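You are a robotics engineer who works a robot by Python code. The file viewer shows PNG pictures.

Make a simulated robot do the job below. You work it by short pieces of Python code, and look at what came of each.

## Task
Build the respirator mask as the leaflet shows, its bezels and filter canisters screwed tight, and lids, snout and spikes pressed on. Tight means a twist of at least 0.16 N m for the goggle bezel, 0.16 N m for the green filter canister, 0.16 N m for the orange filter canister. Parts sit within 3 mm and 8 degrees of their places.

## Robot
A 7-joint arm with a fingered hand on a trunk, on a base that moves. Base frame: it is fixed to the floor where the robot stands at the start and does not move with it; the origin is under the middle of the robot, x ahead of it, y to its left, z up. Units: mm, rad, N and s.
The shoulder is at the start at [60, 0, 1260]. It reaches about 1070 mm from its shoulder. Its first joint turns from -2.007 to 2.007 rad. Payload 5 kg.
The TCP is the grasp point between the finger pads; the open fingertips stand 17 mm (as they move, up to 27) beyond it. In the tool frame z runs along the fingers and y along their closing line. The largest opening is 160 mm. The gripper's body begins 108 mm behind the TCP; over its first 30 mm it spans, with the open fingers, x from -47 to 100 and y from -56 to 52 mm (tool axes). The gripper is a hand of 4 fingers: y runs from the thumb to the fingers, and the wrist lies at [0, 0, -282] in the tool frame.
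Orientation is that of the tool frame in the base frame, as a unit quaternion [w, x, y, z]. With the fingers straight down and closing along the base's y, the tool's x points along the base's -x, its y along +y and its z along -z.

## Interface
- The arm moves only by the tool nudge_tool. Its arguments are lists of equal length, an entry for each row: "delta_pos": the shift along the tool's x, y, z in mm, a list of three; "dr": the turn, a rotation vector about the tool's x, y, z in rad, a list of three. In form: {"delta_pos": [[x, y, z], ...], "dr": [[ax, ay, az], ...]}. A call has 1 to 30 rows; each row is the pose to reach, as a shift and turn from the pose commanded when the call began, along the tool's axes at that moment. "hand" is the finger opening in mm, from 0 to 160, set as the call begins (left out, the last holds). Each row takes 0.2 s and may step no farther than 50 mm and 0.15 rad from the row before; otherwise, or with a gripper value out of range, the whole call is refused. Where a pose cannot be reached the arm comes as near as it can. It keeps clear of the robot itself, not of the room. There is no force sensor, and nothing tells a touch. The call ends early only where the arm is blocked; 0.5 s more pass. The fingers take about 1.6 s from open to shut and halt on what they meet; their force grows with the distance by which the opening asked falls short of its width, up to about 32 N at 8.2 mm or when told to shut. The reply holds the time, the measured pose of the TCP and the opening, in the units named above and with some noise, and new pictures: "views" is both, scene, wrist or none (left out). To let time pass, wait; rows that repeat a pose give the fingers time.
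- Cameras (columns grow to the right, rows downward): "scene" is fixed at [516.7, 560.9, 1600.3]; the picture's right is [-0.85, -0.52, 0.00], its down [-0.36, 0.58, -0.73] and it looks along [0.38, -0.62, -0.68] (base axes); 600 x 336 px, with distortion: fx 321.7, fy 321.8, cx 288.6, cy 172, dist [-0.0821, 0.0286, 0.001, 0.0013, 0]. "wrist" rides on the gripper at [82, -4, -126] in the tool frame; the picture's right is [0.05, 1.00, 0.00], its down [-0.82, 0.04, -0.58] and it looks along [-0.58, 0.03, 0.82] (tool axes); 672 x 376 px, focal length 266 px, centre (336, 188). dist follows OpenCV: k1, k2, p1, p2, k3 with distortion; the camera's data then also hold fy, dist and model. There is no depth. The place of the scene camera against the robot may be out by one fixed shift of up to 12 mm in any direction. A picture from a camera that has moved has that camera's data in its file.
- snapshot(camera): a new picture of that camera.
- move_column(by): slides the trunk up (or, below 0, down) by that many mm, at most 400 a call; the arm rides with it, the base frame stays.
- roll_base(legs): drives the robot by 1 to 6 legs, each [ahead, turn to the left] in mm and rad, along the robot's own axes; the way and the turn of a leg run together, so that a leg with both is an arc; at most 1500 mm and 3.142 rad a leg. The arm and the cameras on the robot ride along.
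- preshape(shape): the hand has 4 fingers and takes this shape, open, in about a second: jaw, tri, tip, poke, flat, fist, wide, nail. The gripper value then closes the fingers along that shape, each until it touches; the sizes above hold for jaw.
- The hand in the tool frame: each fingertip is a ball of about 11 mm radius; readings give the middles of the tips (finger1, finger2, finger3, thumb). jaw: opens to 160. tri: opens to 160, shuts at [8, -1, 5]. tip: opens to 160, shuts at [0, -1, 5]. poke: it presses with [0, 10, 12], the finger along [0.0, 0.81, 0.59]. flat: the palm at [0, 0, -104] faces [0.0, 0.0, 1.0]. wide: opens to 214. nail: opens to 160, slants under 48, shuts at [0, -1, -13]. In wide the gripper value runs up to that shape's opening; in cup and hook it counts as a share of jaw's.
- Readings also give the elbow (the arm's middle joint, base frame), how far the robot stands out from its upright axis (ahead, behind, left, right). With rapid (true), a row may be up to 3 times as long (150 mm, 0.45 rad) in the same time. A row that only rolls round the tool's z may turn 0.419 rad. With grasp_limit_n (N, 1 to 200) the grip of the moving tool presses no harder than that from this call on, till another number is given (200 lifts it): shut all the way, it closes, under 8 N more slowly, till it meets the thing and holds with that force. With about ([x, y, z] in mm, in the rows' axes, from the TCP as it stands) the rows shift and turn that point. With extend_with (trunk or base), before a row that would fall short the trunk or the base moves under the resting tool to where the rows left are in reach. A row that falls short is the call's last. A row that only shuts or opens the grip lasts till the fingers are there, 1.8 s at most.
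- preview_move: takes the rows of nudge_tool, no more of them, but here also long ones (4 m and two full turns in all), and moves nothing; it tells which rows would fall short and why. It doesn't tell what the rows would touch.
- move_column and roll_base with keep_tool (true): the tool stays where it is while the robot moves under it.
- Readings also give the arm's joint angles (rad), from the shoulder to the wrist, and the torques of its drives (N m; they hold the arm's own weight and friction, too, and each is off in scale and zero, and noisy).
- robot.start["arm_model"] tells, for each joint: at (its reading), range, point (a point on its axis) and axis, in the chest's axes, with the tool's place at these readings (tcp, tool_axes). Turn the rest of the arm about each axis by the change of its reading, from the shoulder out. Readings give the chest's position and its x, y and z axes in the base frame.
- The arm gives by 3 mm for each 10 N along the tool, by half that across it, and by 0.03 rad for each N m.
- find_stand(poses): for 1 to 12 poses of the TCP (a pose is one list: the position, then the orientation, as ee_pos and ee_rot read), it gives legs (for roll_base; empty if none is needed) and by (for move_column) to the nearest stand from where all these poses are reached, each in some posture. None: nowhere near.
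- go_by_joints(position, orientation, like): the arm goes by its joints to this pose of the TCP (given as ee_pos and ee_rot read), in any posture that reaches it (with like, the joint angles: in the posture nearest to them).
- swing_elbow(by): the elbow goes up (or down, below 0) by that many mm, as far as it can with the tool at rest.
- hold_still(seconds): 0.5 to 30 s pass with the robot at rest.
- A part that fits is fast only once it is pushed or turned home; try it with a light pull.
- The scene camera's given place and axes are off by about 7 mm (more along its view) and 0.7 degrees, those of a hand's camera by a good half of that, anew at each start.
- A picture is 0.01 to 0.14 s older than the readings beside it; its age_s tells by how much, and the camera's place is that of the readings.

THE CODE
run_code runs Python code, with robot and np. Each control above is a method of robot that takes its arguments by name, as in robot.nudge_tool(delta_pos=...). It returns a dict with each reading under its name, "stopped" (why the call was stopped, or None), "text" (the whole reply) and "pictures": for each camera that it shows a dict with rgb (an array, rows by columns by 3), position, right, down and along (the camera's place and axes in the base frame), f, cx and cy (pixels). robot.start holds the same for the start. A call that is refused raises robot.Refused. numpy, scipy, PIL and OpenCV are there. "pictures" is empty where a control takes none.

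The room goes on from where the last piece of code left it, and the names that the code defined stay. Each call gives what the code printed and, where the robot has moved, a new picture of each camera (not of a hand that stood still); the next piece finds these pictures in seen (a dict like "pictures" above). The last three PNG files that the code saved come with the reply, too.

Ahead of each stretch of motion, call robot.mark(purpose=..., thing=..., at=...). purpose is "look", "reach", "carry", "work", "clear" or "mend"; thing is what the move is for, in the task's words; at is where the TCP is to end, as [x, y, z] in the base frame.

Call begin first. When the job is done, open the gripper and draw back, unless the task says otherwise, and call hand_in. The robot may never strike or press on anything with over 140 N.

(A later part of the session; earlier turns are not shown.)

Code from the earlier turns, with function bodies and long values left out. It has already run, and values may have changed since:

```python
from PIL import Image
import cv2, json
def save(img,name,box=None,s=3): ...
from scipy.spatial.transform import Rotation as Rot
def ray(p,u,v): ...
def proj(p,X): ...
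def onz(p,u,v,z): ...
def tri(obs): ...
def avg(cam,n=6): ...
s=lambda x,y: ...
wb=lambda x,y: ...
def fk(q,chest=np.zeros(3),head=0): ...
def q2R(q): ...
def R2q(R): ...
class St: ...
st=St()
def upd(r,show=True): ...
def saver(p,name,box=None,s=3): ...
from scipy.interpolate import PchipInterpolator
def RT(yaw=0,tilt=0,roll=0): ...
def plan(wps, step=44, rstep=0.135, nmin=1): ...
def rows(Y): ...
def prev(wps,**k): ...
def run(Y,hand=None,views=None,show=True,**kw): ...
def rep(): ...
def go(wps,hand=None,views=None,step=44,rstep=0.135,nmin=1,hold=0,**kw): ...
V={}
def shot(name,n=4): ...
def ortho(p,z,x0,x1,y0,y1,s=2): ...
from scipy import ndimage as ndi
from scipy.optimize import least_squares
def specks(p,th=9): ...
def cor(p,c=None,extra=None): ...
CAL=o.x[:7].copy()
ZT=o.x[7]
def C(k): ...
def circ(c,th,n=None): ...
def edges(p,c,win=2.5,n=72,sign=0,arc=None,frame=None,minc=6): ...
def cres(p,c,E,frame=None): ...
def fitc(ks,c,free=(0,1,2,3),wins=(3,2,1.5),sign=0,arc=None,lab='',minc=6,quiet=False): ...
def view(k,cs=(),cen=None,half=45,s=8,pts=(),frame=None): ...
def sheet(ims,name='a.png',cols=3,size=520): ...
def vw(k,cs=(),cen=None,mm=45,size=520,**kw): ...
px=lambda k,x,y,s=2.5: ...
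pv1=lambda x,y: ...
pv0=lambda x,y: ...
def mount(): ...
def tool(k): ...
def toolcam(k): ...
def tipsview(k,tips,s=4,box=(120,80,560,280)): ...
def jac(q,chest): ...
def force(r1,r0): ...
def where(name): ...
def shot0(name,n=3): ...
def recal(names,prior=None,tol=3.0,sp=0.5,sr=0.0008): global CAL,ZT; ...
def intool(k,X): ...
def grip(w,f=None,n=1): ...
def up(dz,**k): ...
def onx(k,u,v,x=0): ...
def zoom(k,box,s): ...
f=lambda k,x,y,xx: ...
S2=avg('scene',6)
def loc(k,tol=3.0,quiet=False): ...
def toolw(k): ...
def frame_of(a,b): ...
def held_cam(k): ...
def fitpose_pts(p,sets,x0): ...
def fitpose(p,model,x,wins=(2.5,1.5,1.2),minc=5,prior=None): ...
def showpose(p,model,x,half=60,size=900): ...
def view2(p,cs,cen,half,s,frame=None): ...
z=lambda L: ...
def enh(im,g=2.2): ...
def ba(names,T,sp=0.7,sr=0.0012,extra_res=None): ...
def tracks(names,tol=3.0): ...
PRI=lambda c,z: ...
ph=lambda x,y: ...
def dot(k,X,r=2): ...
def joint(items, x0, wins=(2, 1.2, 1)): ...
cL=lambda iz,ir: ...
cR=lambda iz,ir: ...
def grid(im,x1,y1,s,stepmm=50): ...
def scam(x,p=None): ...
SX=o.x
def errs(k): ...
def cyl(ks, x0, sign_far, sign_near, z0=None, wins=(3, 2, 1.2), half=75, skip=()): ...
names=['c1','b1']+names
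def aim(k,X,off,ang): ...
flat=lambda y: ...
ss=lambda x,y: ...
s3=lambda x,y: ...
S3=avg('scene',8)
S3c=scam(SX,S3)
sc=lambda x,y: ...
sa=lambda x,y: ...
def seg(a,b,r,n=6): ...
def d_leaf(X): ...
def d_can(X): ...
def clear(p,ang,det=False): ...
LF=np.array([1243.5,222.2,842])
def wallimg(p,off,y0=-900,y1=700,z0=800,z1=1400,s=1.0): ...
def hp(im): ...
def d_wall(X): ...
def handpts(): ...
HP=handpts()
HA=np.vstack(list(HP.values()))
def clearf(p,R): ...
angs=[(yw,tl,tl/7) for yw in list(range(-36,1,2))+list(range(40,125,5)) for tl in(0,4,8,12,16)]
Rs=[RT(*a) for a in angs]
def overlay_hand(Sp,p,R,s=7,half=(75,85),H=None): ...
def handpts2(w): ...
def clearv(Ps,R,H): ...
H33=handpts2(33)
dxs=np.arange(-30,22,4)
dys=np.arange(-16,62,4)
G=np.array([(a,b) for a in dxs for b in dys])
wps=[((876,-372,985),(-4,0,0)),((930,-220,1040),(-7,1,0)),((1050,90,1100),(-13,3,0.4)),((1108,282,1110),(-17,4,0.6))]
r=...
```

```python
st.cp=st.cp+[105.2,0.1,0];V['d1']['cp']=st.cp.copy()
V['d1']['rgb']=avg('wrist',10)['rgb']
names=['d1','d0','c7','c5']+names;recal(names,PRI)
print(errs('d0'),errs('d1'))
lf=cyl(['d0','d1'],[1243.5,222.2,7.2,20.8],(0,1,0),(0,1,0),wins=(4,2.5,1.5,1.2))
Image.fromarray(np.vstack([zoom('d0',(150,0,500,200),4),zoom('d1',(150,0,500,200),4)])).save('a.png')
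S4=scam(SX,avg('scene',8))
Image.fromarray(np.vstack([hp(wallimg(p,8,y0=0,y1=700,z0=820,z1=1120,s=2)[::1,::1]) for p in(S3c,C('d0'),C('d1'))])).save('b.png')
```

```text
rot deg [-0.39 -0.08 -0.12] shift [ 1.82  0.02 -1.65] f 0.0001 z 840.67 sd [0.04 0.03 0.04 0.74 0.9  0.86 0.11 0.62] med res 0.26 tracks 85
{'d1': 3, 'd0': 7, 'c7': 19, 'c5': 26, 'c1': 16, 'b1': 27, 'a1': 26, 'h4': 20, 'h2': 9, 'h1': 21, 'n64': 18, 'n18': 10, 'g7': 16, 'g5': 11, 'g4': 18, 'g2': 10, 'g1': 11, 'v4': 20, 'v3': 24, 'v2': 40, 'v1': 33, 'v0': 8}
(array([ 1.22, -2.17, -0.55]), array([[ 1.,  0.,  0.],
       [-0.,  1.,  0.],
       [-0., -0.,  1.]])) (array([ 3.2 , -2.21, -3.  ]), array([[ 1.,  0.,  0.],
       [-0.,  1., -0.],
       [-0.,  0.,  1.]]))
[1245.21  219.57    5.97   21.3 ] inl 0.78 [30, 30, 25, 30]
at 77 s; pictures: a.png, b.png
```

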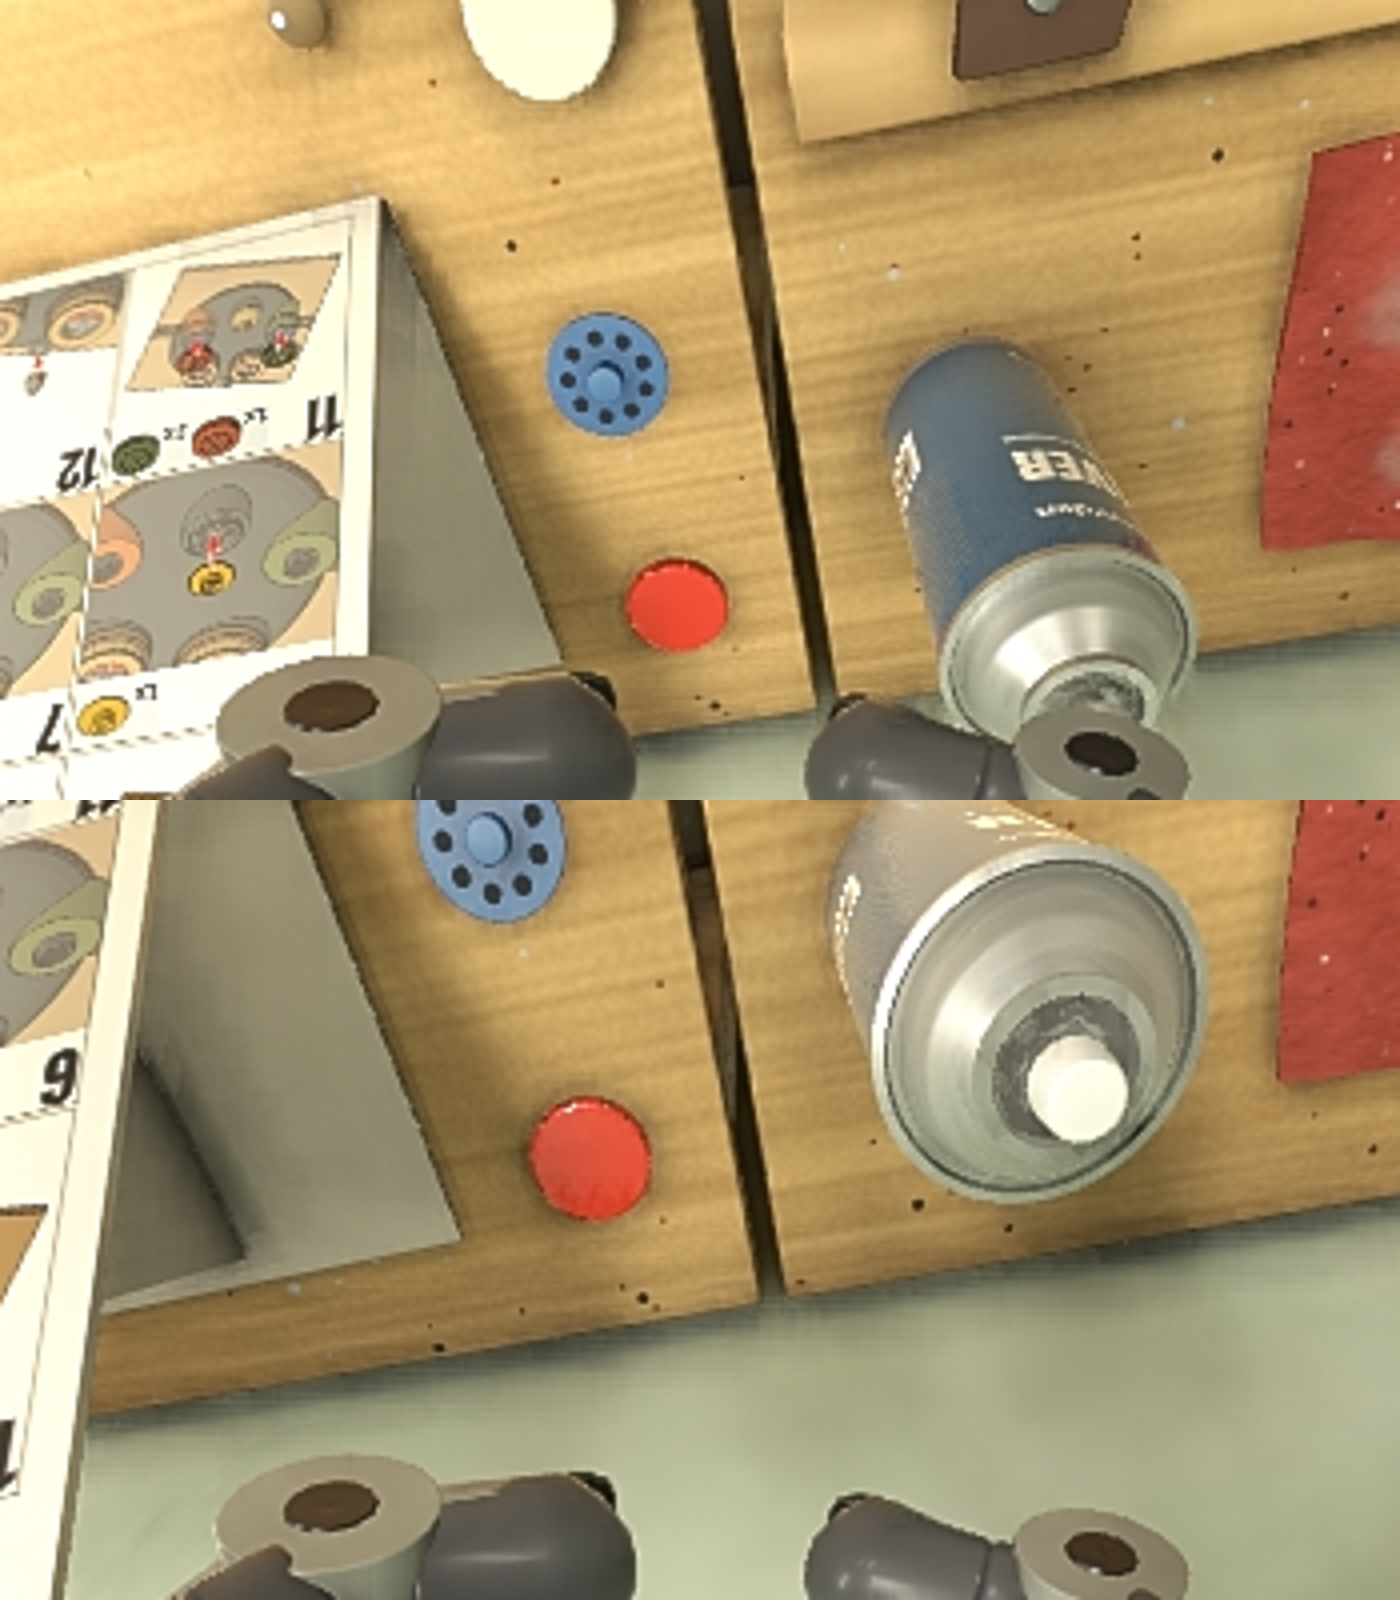

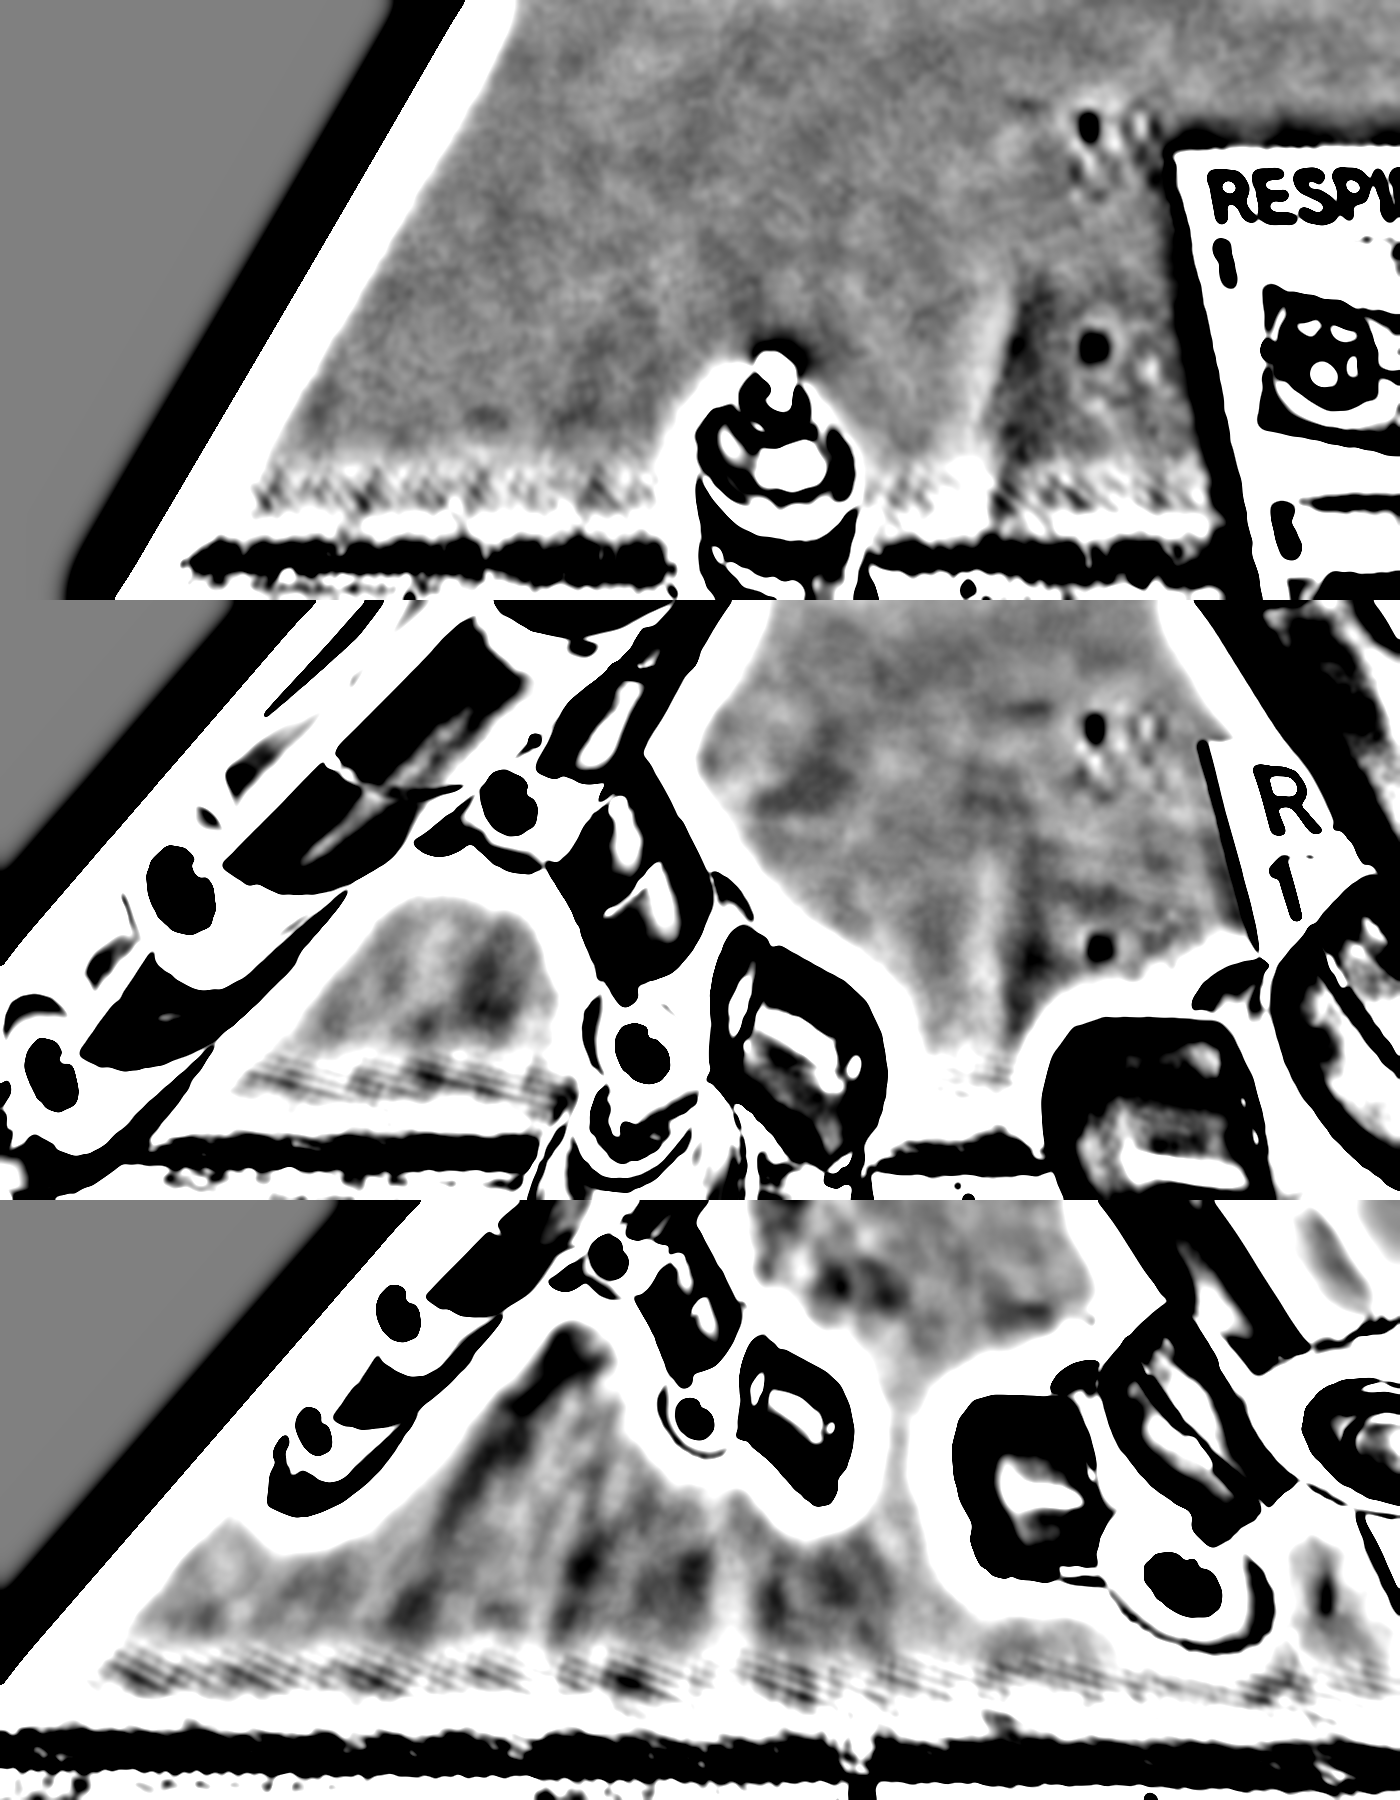

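```python
def recal(names,prior=None,tol=3.0,sp=0.7,sr=0.0012):
    global CAL,ZT
    T=tracks(names,tol)
    for it in range(2):
        o=ba(names,T,sp,sr,extra_res=prior) if it else quiet(ba,names,T,sp,sr,extra_res=prior)
        CAL=o.x[:7].copy();ZT=o.x[7]
        for k,e in zip(names,o.x[8:8+6*len(names)].reshape(-1,6)): V[k]['ex']=e
        XY=o.x[8+6*len(names):].reshape(-1,2);bad=0
        if it==0:
            for t,xy in zip(T,XY):
                t['X']=np.r_[xy,ZT]
                for k in list(t['o']):
                    if np.linalg.norm(proj(C(k),t['X'])[0]-t['o'][k])>0.5: del t['o'][k];bad+=1
            T=[t for t in T if len(t['o'])>1]
    st.T=T;st.XY=XY
import io,contextlib
def quiet(f,*a,**k):
    with contextlib.redirect_stdout(io.StringIO()): return f(*a,**k)
for k in('d0','d1'): V[k]['sp']=specks(V[k],6)
recal(names,PRI)
print(errs('d0')[0],errs('d1')[0])
a0=lambda x,y:(C('d0'),150+(x+.5)/4-.5,(y+.5)/4-.5);a1=lambda x,y:(C('d1'),150+(x+.5)/4-.5,(y-800+.5)/4-.5)
lf=cyl(['d0','d1'],[1245,219.6,7.2,20.8],(0,1,0),(0,1,0),wins=(3,2,1.2))
print('corner',tri([a0(815,710),a1(760,1302)]),onz(*a1(760,1302),ZT),onz(*a1(1390,1200),ZT),'foot',onz(*a1(460,1240),ZT+2),'BL',onz(*a0(382,198),ZT+3))
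print('TL',tri([(C('d1'),162,211),ss(92,330)]))
cn=fitc(['d1'],[1199.5,349,997,33],free=(0,1,2),lab='can rim',wins=(5,3,2),arc=[(-40,140)])
print(onz(*a1(1078,1092),1038))
sheet([vw(k,[cn,np.r_[cn[:2],ZT,32]],mm=70,size=700) for k in('d0','d1')],cols=2,size=700)
Image.fromarray(zoom('d1',(100,130,260,260),7)).save('b.png')
```

```text
rot deg [-0.4  -0.09 -0.11] shift [ 1.99  0.   -1.66] f 0.0 z 840.68 sd [0.04 0.03 0.04 0.7  1.12 1.03 0.12 0.65] med res 0.24 tracks 78
{'d1': 4, 'd0': 13, 'c7': 18, 'c5': 26, 'c1': 16, 'b1': 22, 'a1': 26, 'h4': 19, 'h2': 9, 'h1': 19, 'n64': 16, 'n18': 10, 'g7': 16, 'g5': 10, 'g4': 18, 'g2': 9, 'g1': 11, 'v4': 19, 'v3': 23, 'v2': 38, 'v1': 32, 'v0': 7}
[ 1.27 -1.96 -0.38] [ 3.33 -2.27 -3.18]
[1245.38  219.72    5.6    21.37] inl 0.8 [29, 30, 24, 30]
corner (array([1314.29,  265.08,  843.5 ]), [0.3, 0.3]) [1315.64  265.15  840.68] [1333.49  501.96  840.68] foot [1261.97  161.52  842.68] BL [1071.29  169.49  843.68]
TL (array([1218.89,  164.75, 1104.37]), [0.9, 0.9])
can rim [1202.7   351.39  982.07   33.  ] n [36] inl 0.94 med 0.05
[1195.64  346.65 1038.  ]
at 77 s; pictures: a.png, b.png
```

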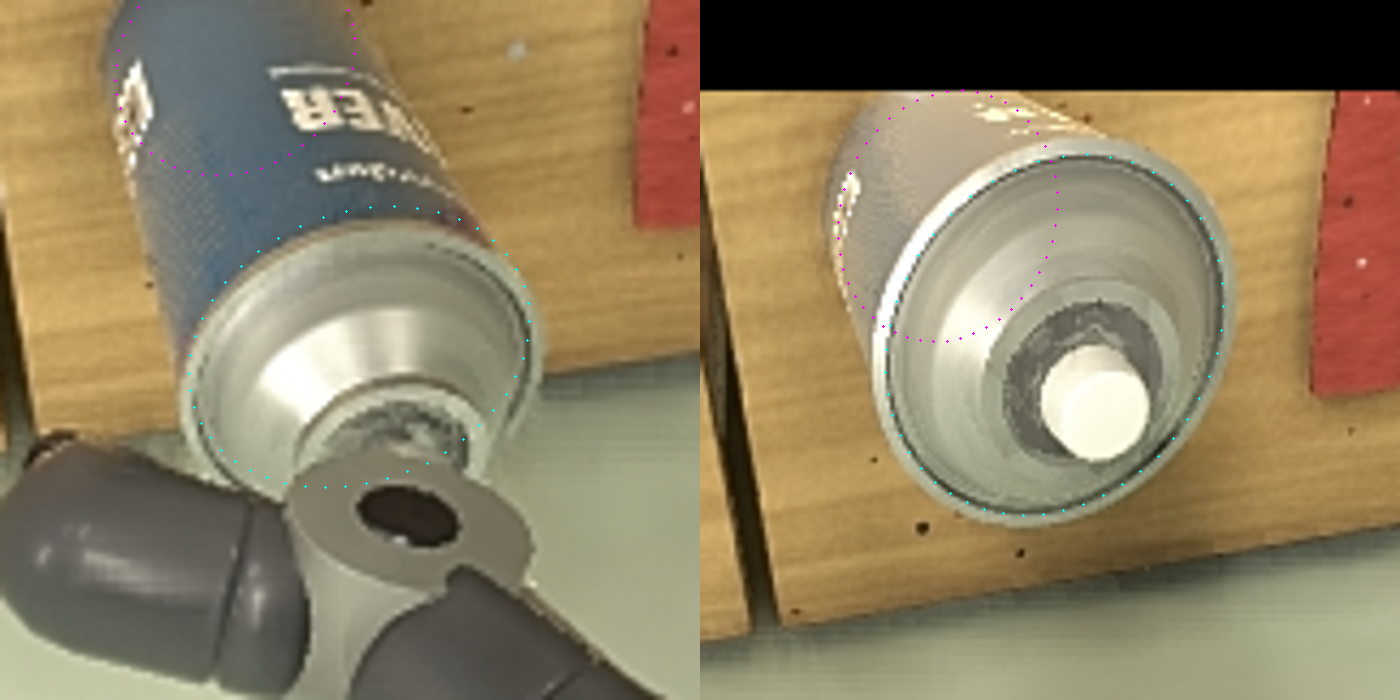

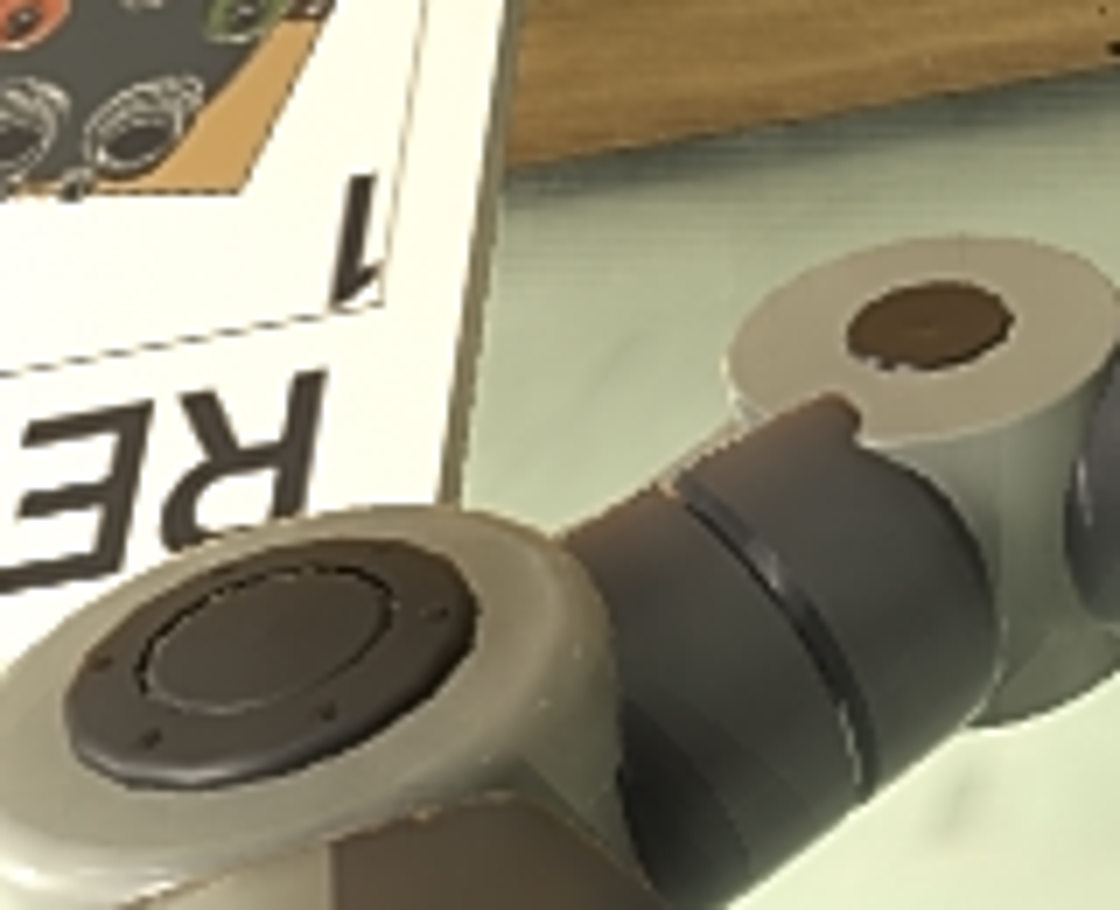

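```python
# d1 has the same arm posture as d0: same height and attitude, only x, y, heading differ
c0=C('d0');c1=cor(V['d1'],CAL,None)
M0=np.stack([c0[n] for n in('right','down','along')],1);M1=np.stack([c1[n] for n in('right','down','along')],1)
pairs=[((715,705),(642,1298)),((741,477),(660,984)),((736,649),(663,1221)),((629,455),(522,953)),((698,698),(623,1287)),((1344,595),(1372,1149)),((1295,569),(1315,1114))]
Xs=np.array([onz(*a0(*a),ZT) for a,b in pairs]);uv=np.array([a1(*b)[1:] for a,b in pairs])
def exd(y): return np.r_[Rot.from_matrix(Rot.from_rotvec([0,y[3],y[2]]).as_matrix()@M0@M1.T).as_rotvec(),c0['position']+[y[0],y[1],y[4]]-c1['position']]
o=least_squares(lambda y:np.r_[(proj(cor(V['d1'],CAL,exd(y)),Xs)-uv).ravel()/0.25,y[3]/0.0005,y[4]/0.5,y[2]/0.002,(y[0]-105)/0.7],[105,0,0,0,0],loss='soft_l1');print(o.x,o.fun.round(1))
V['d1']['ex']=exd(o.x);print(errs('d1')[0])
lf=cyl(['d0','d1'],[1245,219.6,7.2,20.8],(0,1,0),(0,1,0),wins=(3,2,1.2))
cn=joint([('d1',lambda x:x,[(-60,150)],0),('d0',lambda x:x,[(70,140),(270,310)],0)],[1199,348.5,996,33],wins=(2.5,2,1.2))
cb=fitc(['d0'],[*cn[:2],ZT,32],free=(0,1),arc=[(150,270)],lab='can base',sign=(1,0,-1))
def spot(p,X,r=5):
    u,v=proj(p,X)[0];g=np.log(p['rgb'].astype(float).clip(1)).mean(2);g=ndi.gaussian_filter(g,1.2)-ndi.gaussian_filter(g,5);u0,v0=int(round(u)),int(round(v))
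    w=g[v0-r:v0+r+1,u0-r:u0+r+1];m=np.clip(0.6*w.min()-w,0,None);yy,xx=np.mgrid[-r:r+1,-r:r+1]
    return (p,u0+(m*xx).sum()/m.sum(),v0+(m*yy).sum()/m.sum())
for yy,zz in[(153,1056),(150,946)]:
    X=np.array([1321+0.058*(yy-268),yy,zz]);print(X,proj(C('d1'),X),proj(C('d0'),X))
    try: print(tri([spot(C('d1'),X),spot(C('d0'),X)]),tri([spot(C('d1'),X),spot(C('d0'),X),spot(S3c,X,3)]))
    except Exception as ex_: print(ex_)
print('corner',onz(*a1(760,1302),ZT),onz(*a0(815,710),ZT))
sheet([vw(k,[cn,cb],mm=70,size=700) for k in('d0','d1')],cols=2,size=700)
```

```text
[106.63   0.74   0.    -0.    -0.12] [ 0.4 -1.  -1.1  0.2  0.4  0.7  2.2 -0.  -0.7  0.6 -0.2  0.2 -0.1 -0.6 -0.2 -0.2  0.4  2.3]
[ 2.73 -1.25 -0.49]
[1245.24  219.61    5.76   21.44] inl 0.8 [30, 30, 24, 30]
[1196.4   348.57 1002.6    30.61] inl 0.81 [42, 20]
can base [1198.08  348.43  840.68   32.  ] n [24] inl 0.96 med 0.09
[1314.33  153.   1056.  ] [[236.06 243.58]] [[276.55 295.17]]
(array([1325.38,  146.42, 1049.89]), [1.1, 1.1]) (array([1320.87,  150.42, 1052.87]), [2.1, 1.1, 2.2])
[1314.16  150.    946.  ] [[257.36 178.76]] [[286.41 230.03]]
(array([1331.52,  140.49,  929.44]), [1.6, 1.6]) (array([1327.15,  144.75,  935.22]), [2.5, 1.7, 2.4])
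corner [1315.86  265.29  840.68] [1316.45  264.45  840.68]
at 77 s; pictures: a.png
```

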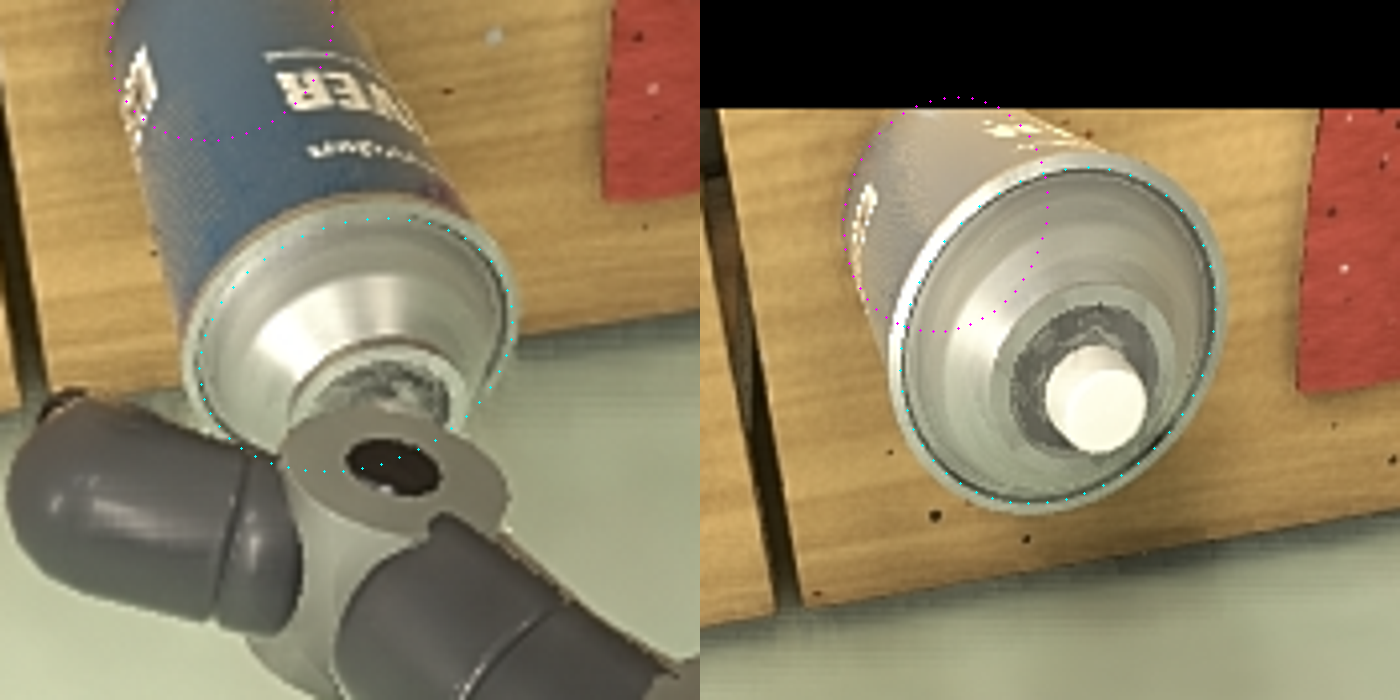

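```python
from scipy.optimize import minimize
def d_wall(X): return 1329+0.06*(X[:,1]-268)-X[:,0]
def d_can(X):
    r=np.hypot(X[:,0]-1198,X[:,1]-348.4)
    return np.minimum(np.hypot(np.maximum(r-33,0),np.maximum(X[:,2]-1003,0)),np.hypot(np.maximum(r-19,0),np.maximum(X[:,2]-1040,0)))
A_,B_=np.array([1071.5,169.5,841]),np.array([1218,165,1106])
LF=np.array([1245.3,219.7,842])
for a in[(-16,3,.5),(-18,3,.5),(-19,3,.5),(-20,3,.5),(-21,3,.5),(-20,5,.7)]:
    R=RT(*a);w=LF-282*R[:,2];print(a,clear(LF+R[:,1]*1.2,a,True),round(np.linalg.norm(w-[514,-1,1260])))
ang=(-19.5,3,0.5);R=RT(*ang);fin=LF+R[:,1]*1.2
zs=[1060,1020,990,965,940,915,885]
def path(y): return np.vstack([[1216,281,1110],np.c_[y.reshape(-1,2),zs],fin+[0,0,20],fin])
def cl(y,H):
    Pp=path(y);f=PchipInterpolator(-Pp[:,2],Pp,axis=0);return clearv(f(-np.linspace(1110,842,55)),R,H)
y0=np.array([[1228,278],[1236,276],[1243,270],[1246,252],[1246,226],[1246,222],[1246,221]],float).ravel()
o=minimize(lambda y:np.exp(-cl(y,H33)/2.5).sum()+2e-3*(np.diff(path(y)[:,:2],2,axis=0)**2).sum()/10,y0,method='Powell',options=dict(maxfev=2500,xtol=0.05))
PATHF=path(o.x);print(PATHF);print(cl(o.x,H33).round(0));print(cl(o.x,handpts2(22)).round(0));print(cl(o.x,handpts2(48)).round(0))
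e=np.array([2.3,-1.5,-0.6])
_=prev([(p_-e,ang) for p_ in PATHF[1:]],step=20)
```

```text
(-16, 3, 0.5) {'f1-can': np.float64(3.6), 'f3-wall': np.float64(14.6), 'wrist-leaf': np.float64(7.1)} 762
(-18, 3, 0.5) {'f1-can': np.float64(7.3), 'f3-wall': np.float64(10.7), 'wrist-leaf': np.float64(7.6)} 763
(-19, 3, 0.5) {'f1-can': np.float64(9.0), 'f3-wall': np.float64(8.7), 'wrist-leaf': np.float64(7.9)} 763
(-20, 3, 0.5) {'f1-can': np.float64(10.7), 'f3-wall': np.float64(6.7), 'wrist-leaf': np.float64(8.1)} 763
(-21, 3, 0.5) {'f1-can': np.float64(12.5), 'f3-wall': np.float64(4.8), 'wrist-leaf': np.float64(8.4)} 763
(-20, 5, 0.7) {'f1-can': np.float64(9.2), 'f3-wall': np.float64(7.3), 'wrist-leaf': np.float64(9.0)} 755
[[1216.    281.   1110.  ]
 [1227.76  274.86 1060.  ]
 [1237.99  265.28 1020.  ]
 [1245.1   248.37  990.  ]
 [1246.38  231.25  965.  ]
 [1245.56  224.95  940.  ]
 [1244.82  221.87  915.  ]
 [1244.73  221.4   885.  ]
 [1245.7   220.83  862.01]
 [1245.7   220.83  842.01]]
[41. 40. 39. 38. 36. 35. 34. 33. 31. 30. 29. 28. 26. 24. 22. 21. 19. 18. 16. 15. 14. 13. 12. 11. 10.  9.  8.  8.  8.  8.  8.  8.  8.  8.  8.  8.  8.
  8.  9.  9.  9.  9.  9.  9.  9.  9.  9.  8.  8.  8.  8.  8.  8.  8.  8.]
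[41. 40. 39. 38. 36. 35. 34. 33. 31. 30. 29. 28. 26. 25. 24. 22. 21. 20. 18. 17. 15. 14. 12. 11. 10.  9.  8.  8.  8.  8.  8.  8.  8.  8.  8.  8.  8.
  8.  9.  9.  9.  9.  9.  9.  9.  9.  9.  8.  8.  8.  8.  8.  8.  8.  8.]
[41. 40. 39. 38. 36. 35. 34. 33. 31. 30. 27. 25. 22. 20. 18. 16. 14. 13. 11. 10.  9.  8.  8.  8.  9.  9.  8.  8.  8.  8.  8.  8.  8.  8.  8.  8.  8.
  8.  9.  9.  9.  9.  9.  9.  9.  9.  9.  8.  8.  8.  8.  8.  8.  8.  8.]
every row is in reach
fingertips at the last pose, as now bent (base frame): [[1256.0, 348.0, 857.0], [1250.0, 240.0, 854.0], [1312.0, 325.0, 858.0], [1234.0, 197.0, 856.0]]
at 77 s; pictures: scene, wrist
```

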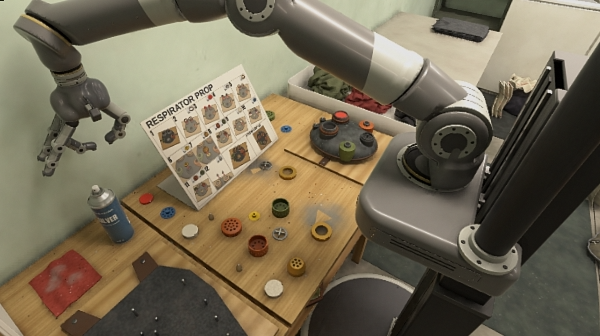

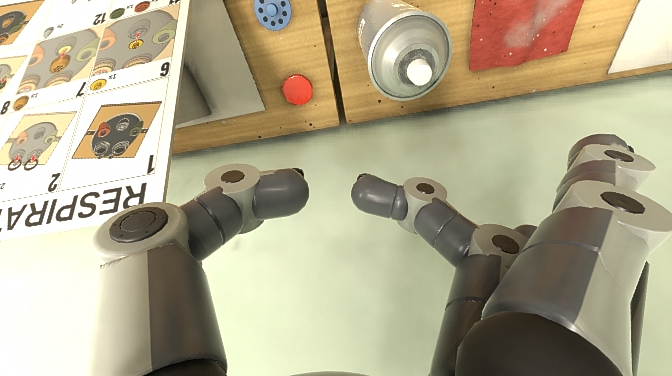

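```python
robot.mark(purpose='reach',thing='second red lens',at=[1245.7,220.8,842])
go([(p_-e,ang) for p_ in PATHF[1:3]],hand=48,step=22)
p=where('d2');V['d2']['sp']=specks(V['d2'],6);loc('d2');print(errs('d2')[0])
a=cyl(['d2'],[1245.3,219.7,7,20.9],(0,1,0),(0,1,0),wins=(3,2,1.2))
Image.fromarray(overlay_hand(avg('scene',4),*toolw('d2'),half=(65,85))).save('a.png')
```

```text
t 78.4 cmd [1235.69  266.78 1020.6 ] [-19.5   3.    0.5] err [ 1.41 -3.08 -0.2 ] rerr [-0.1  -0.04 -0.33] w 48.8 q [-0.24  1.18  0.37  0.71 -0.82  1.49 -1.17]
d2 tool [1236.85  265.07 1018.91] err [ 1.16 -1.71 -1.69] rerr [-0.11 -0.04 -0.25] w 48.8 tips [[-0.8, 34.7, -11.8], [0.3, -36.8, -13.9]] tau [-0.05, -35.19, 2.26, -11.96, 0.04, -0.14, 0.02]
loc d2 3 [-0.02 -0.03  0.  ] [ 1.1  -0.61  0.16] med 0.22
[ 2.34 -2.36 -1.47]
[1244.81  219.84    9.18   20.9 ] inl 0.85 [29, 30]
at 78 s; pictures: scene, wrist, a.png
```

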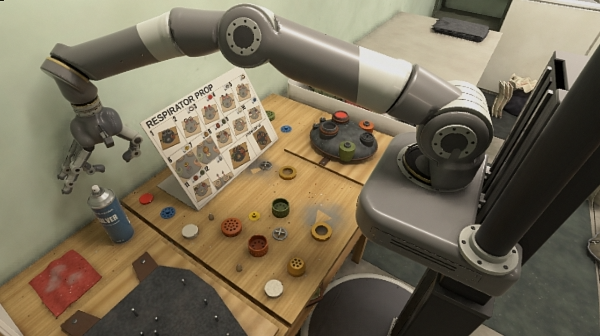

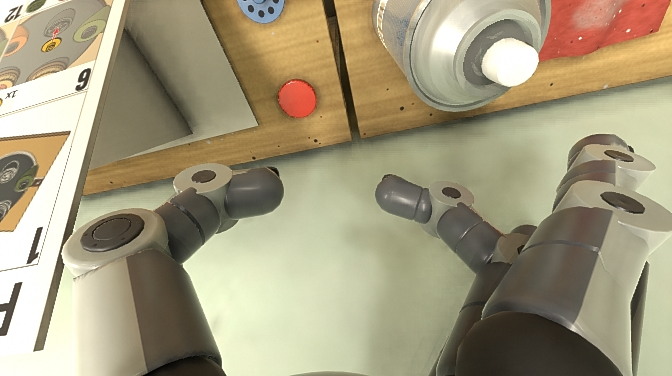

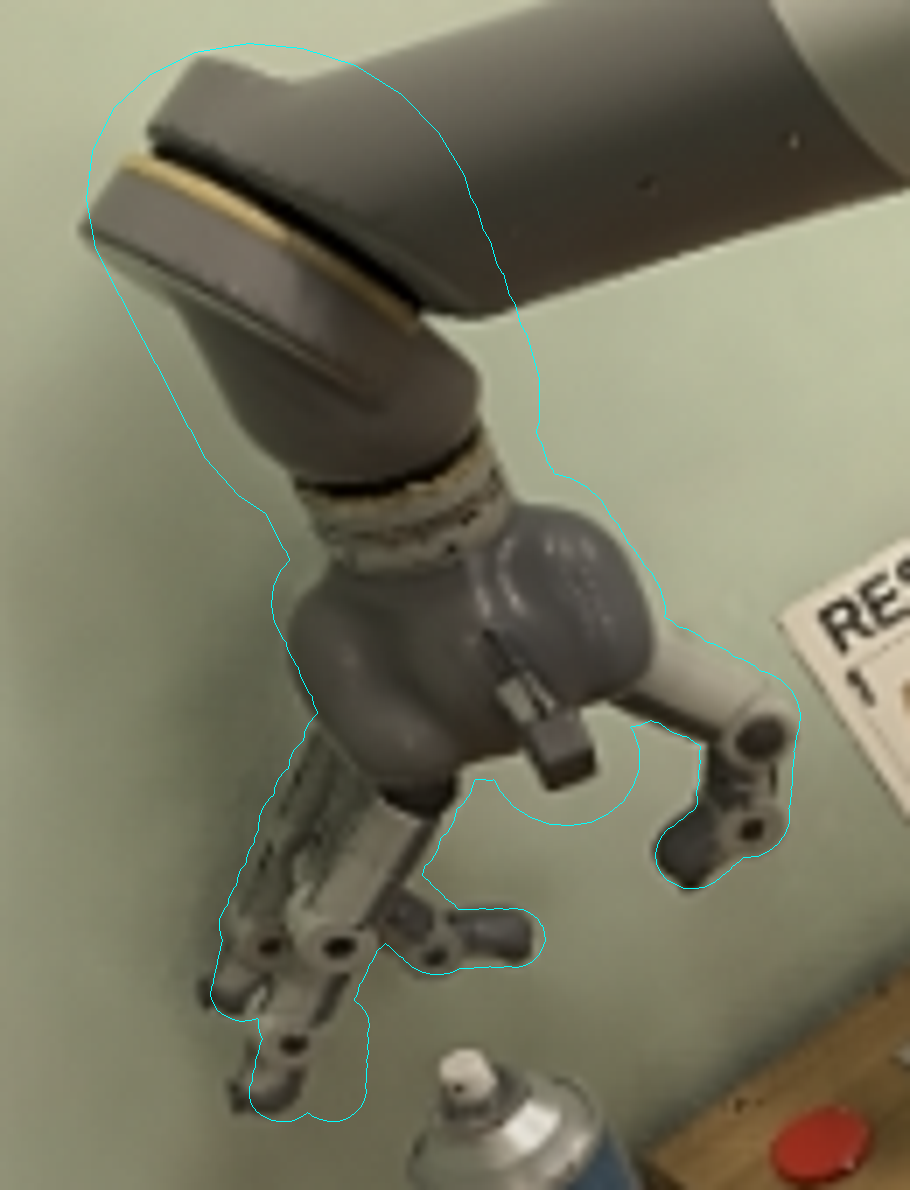

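```python
e=np.array([2.0,-2.0,-1.3]);r0=st.r
go([(p_-e,ang) for p_ in PATHF[3:8]]+[(fin+[0,0,28]-e,ang)],step=17)
p=where('d3');V['d3']['sp']=specks(V['d3'],6);loc('d3');print(errs('d3')[0])
a=cyl(['d3'],[1245.3,219.7,7,20.9],(0,1,0),(0,1,0),wins=(4,3,2,1.2))
print(intool('d3',[a[0],a[1],ZT]))
Image.fromarray(overlay_hand(avg('scene',4),*toolw('d3'),half=(65,85))).save('a.png')
```

```text
t 81.0 cmd [1243.7   222.83  871.31] [-19.5   3.    0.5] err [-0.8  -2.63 -0.31] rerr [-0.1  -0.04 -0.33] w 48.8 q [-0.18  1.37  0.36  0.73 -0.78  1.24 -1.11]
d3 tool [1243.13  220.27  870.17] err [-0.57 -2.56 -1.14] rerr [ 0.07  0.01 -0.29] w 48.8 tips [[-0.8, 34.7, -11.8], [0.3, -36.8, -13.9]] tau [-0.18, -36.78, 2.57, -10.77, -0.03, -0.15, 0.05]
loc: few 1
[-0.57 -2.56 -1.14]
[1242.32  220.26   10.16   19.93] inl 0.58 [29, 28]
[ 2.29 -0.58 29.4 ]
at 81 s; pictures: scene, wrist, a.png
```

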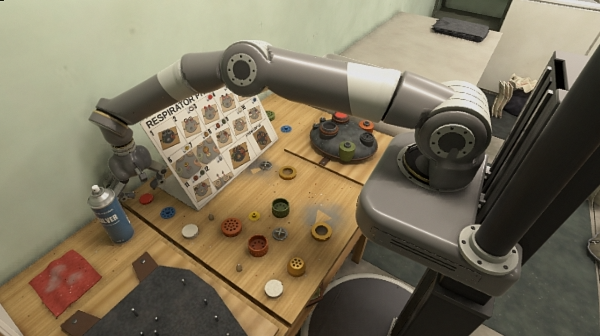

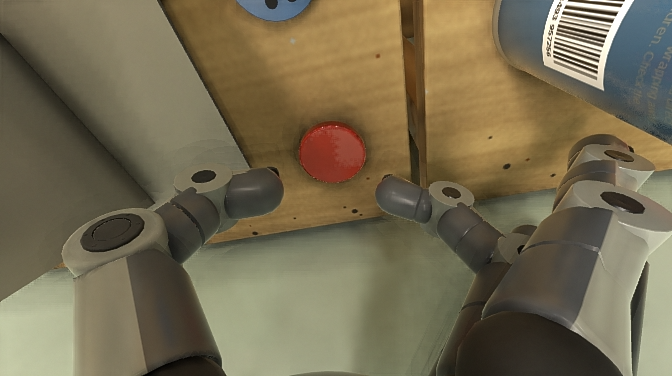

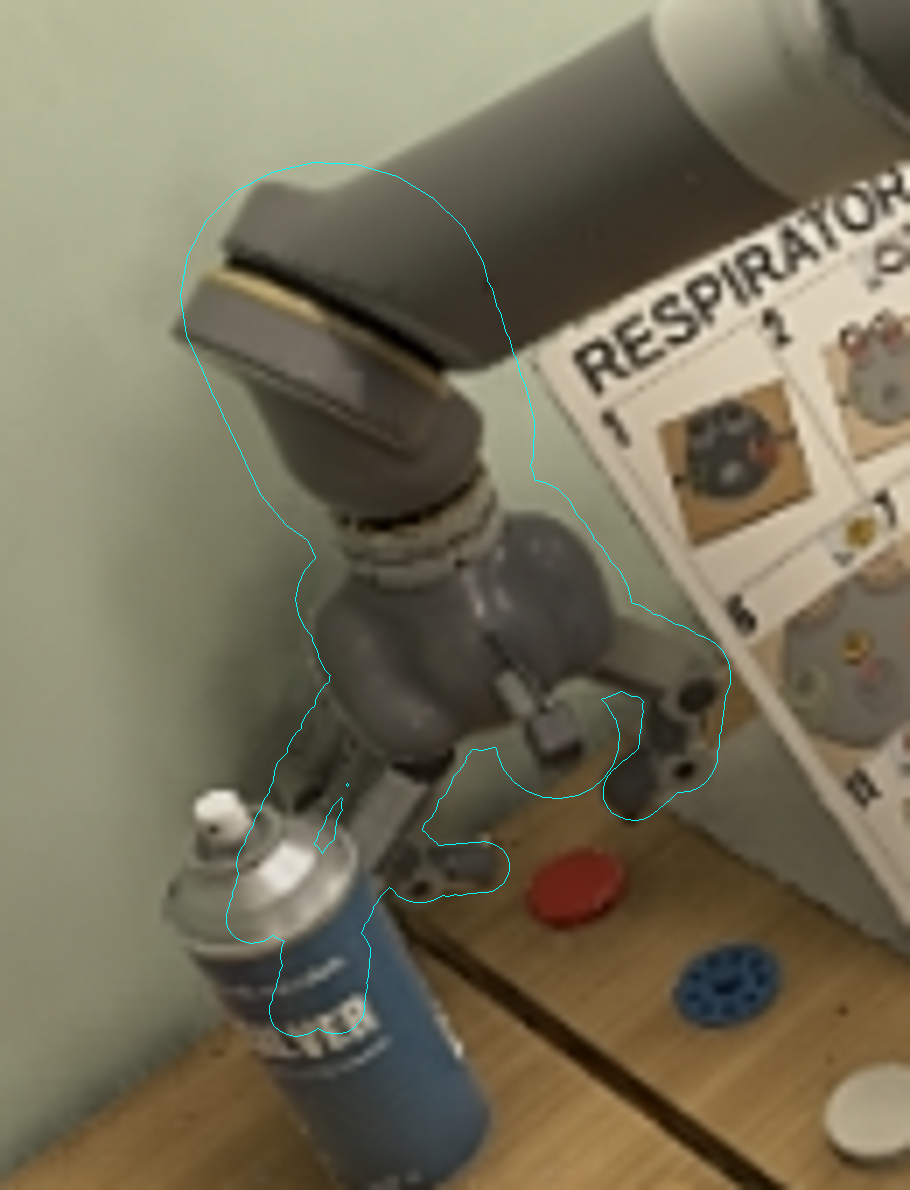

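```python
el=np.array(st.r['elbow']);tp,tR=toolw('d3');wr=tp-282*tR[:,2]
for dz in(0,-28):
    w_=wr+[0,0,dz];e_=el+[0,0,dz/2];Pp=w_+np.outer(np.linspace(0,1,60),e_-w_);d=d_leaf(Pp);print(dz,d.min().round(1),Pp[d.argmin()])
def cylxy(ks,x0,h,r,sf,sn,z0=None,wins=(3,2,1.2),half=75):
    z0=ZT if z0 is None else z0;it=[]
    for k in ks:
        d=np.array(x0[:2])-C(k)['position'][:2];a=np.degrees(np.arctan2(d[1],d[0]))
        it.append((k,lambda x:np.array([x[0],x[1],z0+h,r]),[(a-half,a+half)],sf))
        it.append((k,lambda x:np.array([x[0],x[1],z0+0.3,r]),[(a+180-half,a+180+half)],sn))
    return joint(it,x0[:2],wins)
SG=(-0.6,1,0)
print(cylxy(['c1'],[1011,78],7.2,20.9,SG,SG))
a=cylxy(['d3'],[1243.5,220],7.2,20.9,SG,SG)
print(intool('d3',[a[0],a[1],ZT]))
sheet([vw('d3',[np.r_[a,ZT+7.2,20.9],np.r_[a,ZT,20.9]],mm=32)],cols=1)
```

```text
0 71.3 [1217.    217.83 1156.83]
-28 55.2 [1211.28  215.43 1132.07]
[1010.66   77.59] inl 0.76 [30, 28]
[1010.66   77.59]
[1243.25  219.91] inl 0.8 [30, 25]
[ 1.3  -0.59 29.45]
at 81 s; pictures: a.png
```

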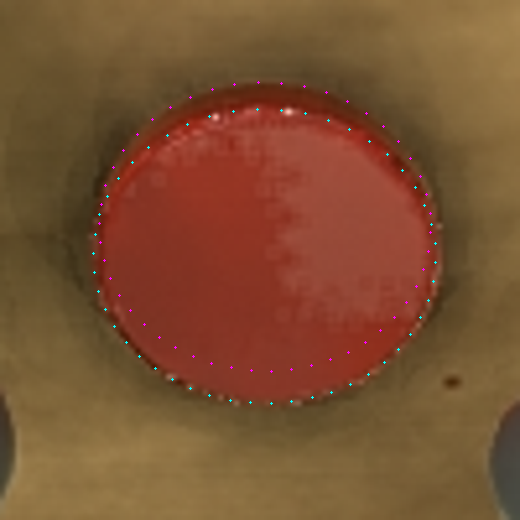

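```python
t=aim('d3',[a[0],a[1],842.0],[0.2,-1.2,0],ang);print(t)
r0=st.r
go([(t,ang)],step=10)
p=where('d4');print(force(st.r,r0))
LENS=[(-7,20.9,[(115,245)],SG),(0,20.9,[(-25,25)],SG)]
x=fitpose(held_cam('d4'),LENS,[0.3,-1.2,6.2,0,0.05],prior=lambda y:(y[3:]-[-0.009,0.052])/0.001)
if np.hypot(x[0]-0.3,x[1]+1.2)<2.5:
    grip(0,5,n=3)
    p=where('d5')
    robot.mark(purpose='carry',thing='second red lens',at=[875,-297,945])
    up(28,step=8)
    p=where('d6')
    Image.fromarray(np.vstack([zoom(k,(220,120,440,240),6) for k in('d5','d6')])).save('a.png')
```

```text
[1244.03  223.67  843.14]
t 82.2 cmd [1244.03  223.67  843.14] [-19.5   3.    0.5] err [-0.13 -1.97 -0.64] rerr [-0.1  -0.04 -0.33] w 48.8 q [-0.19  1.44  0.35  0.67 -0.77  1.22 -1.11]
d4 tool [1245.12  221.29  842.43] err [ 1.09 -2.38 -0.71] rerr [ 0.08  0.02 -0.24] w 48.8 tips [[-0.8, 34.7, -11.8], [0.3, -36.8, -13.9]] tau [-0.4, -37.12, 2.1, -10.79, -0.04, -0.12, 0.03]
(array([-0.15, -0.18,  0.39]), array([-0.22, -0.34, -0.47, -0.02, -0.01,  0.03, -0.02]))
pose [ 1.02 -1.82  6.54] [-0.52  2.98] n [26, 13] inl 0.93 sd [0.2  0.09 0.39 0.02 0.02]
grip t 84.1 w 33.1 tips [[-0.3, 27.0, -11.4], [-0.2, -31.3, -14.4]]
d5 tool [1245.88  222.34  844.35] err [ 1.85 -1.33  1.21] rerr [ 0.58 -0.33 -0.23] w 33.1 tips [[-0.3, 27.0, -11.4], [-0.2, -31.3, -14.4]] tau [0.84, -33.56, 1.04, -8.94, -0.53, 0.13, -0.02]
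t 85.5 cmd [1244.03  223.67  871.14] [-19.5   3.    0.5] err [-0.33 -2.07 -1.04] rerr [-0.08  0.08 -0.33] w 33.1 q [-0.18  1.37  0.35  0.72 -0.77  1.24 -1.11]
d6 tool [1244.53  222.4   871.38] err [ 0.5  -1.27  0.24] rerr [-0.16 -0.07 -0.22] w 33.1 tips [[-0.3, 27.0, -11.4], [-0.2, -31.3, -14.4]] tau [-0.89, -36.04, 2.2, -11.27, -0.06, -0.02, -0.04]
at 86 s; pictures: scene, wrist, a.png
```

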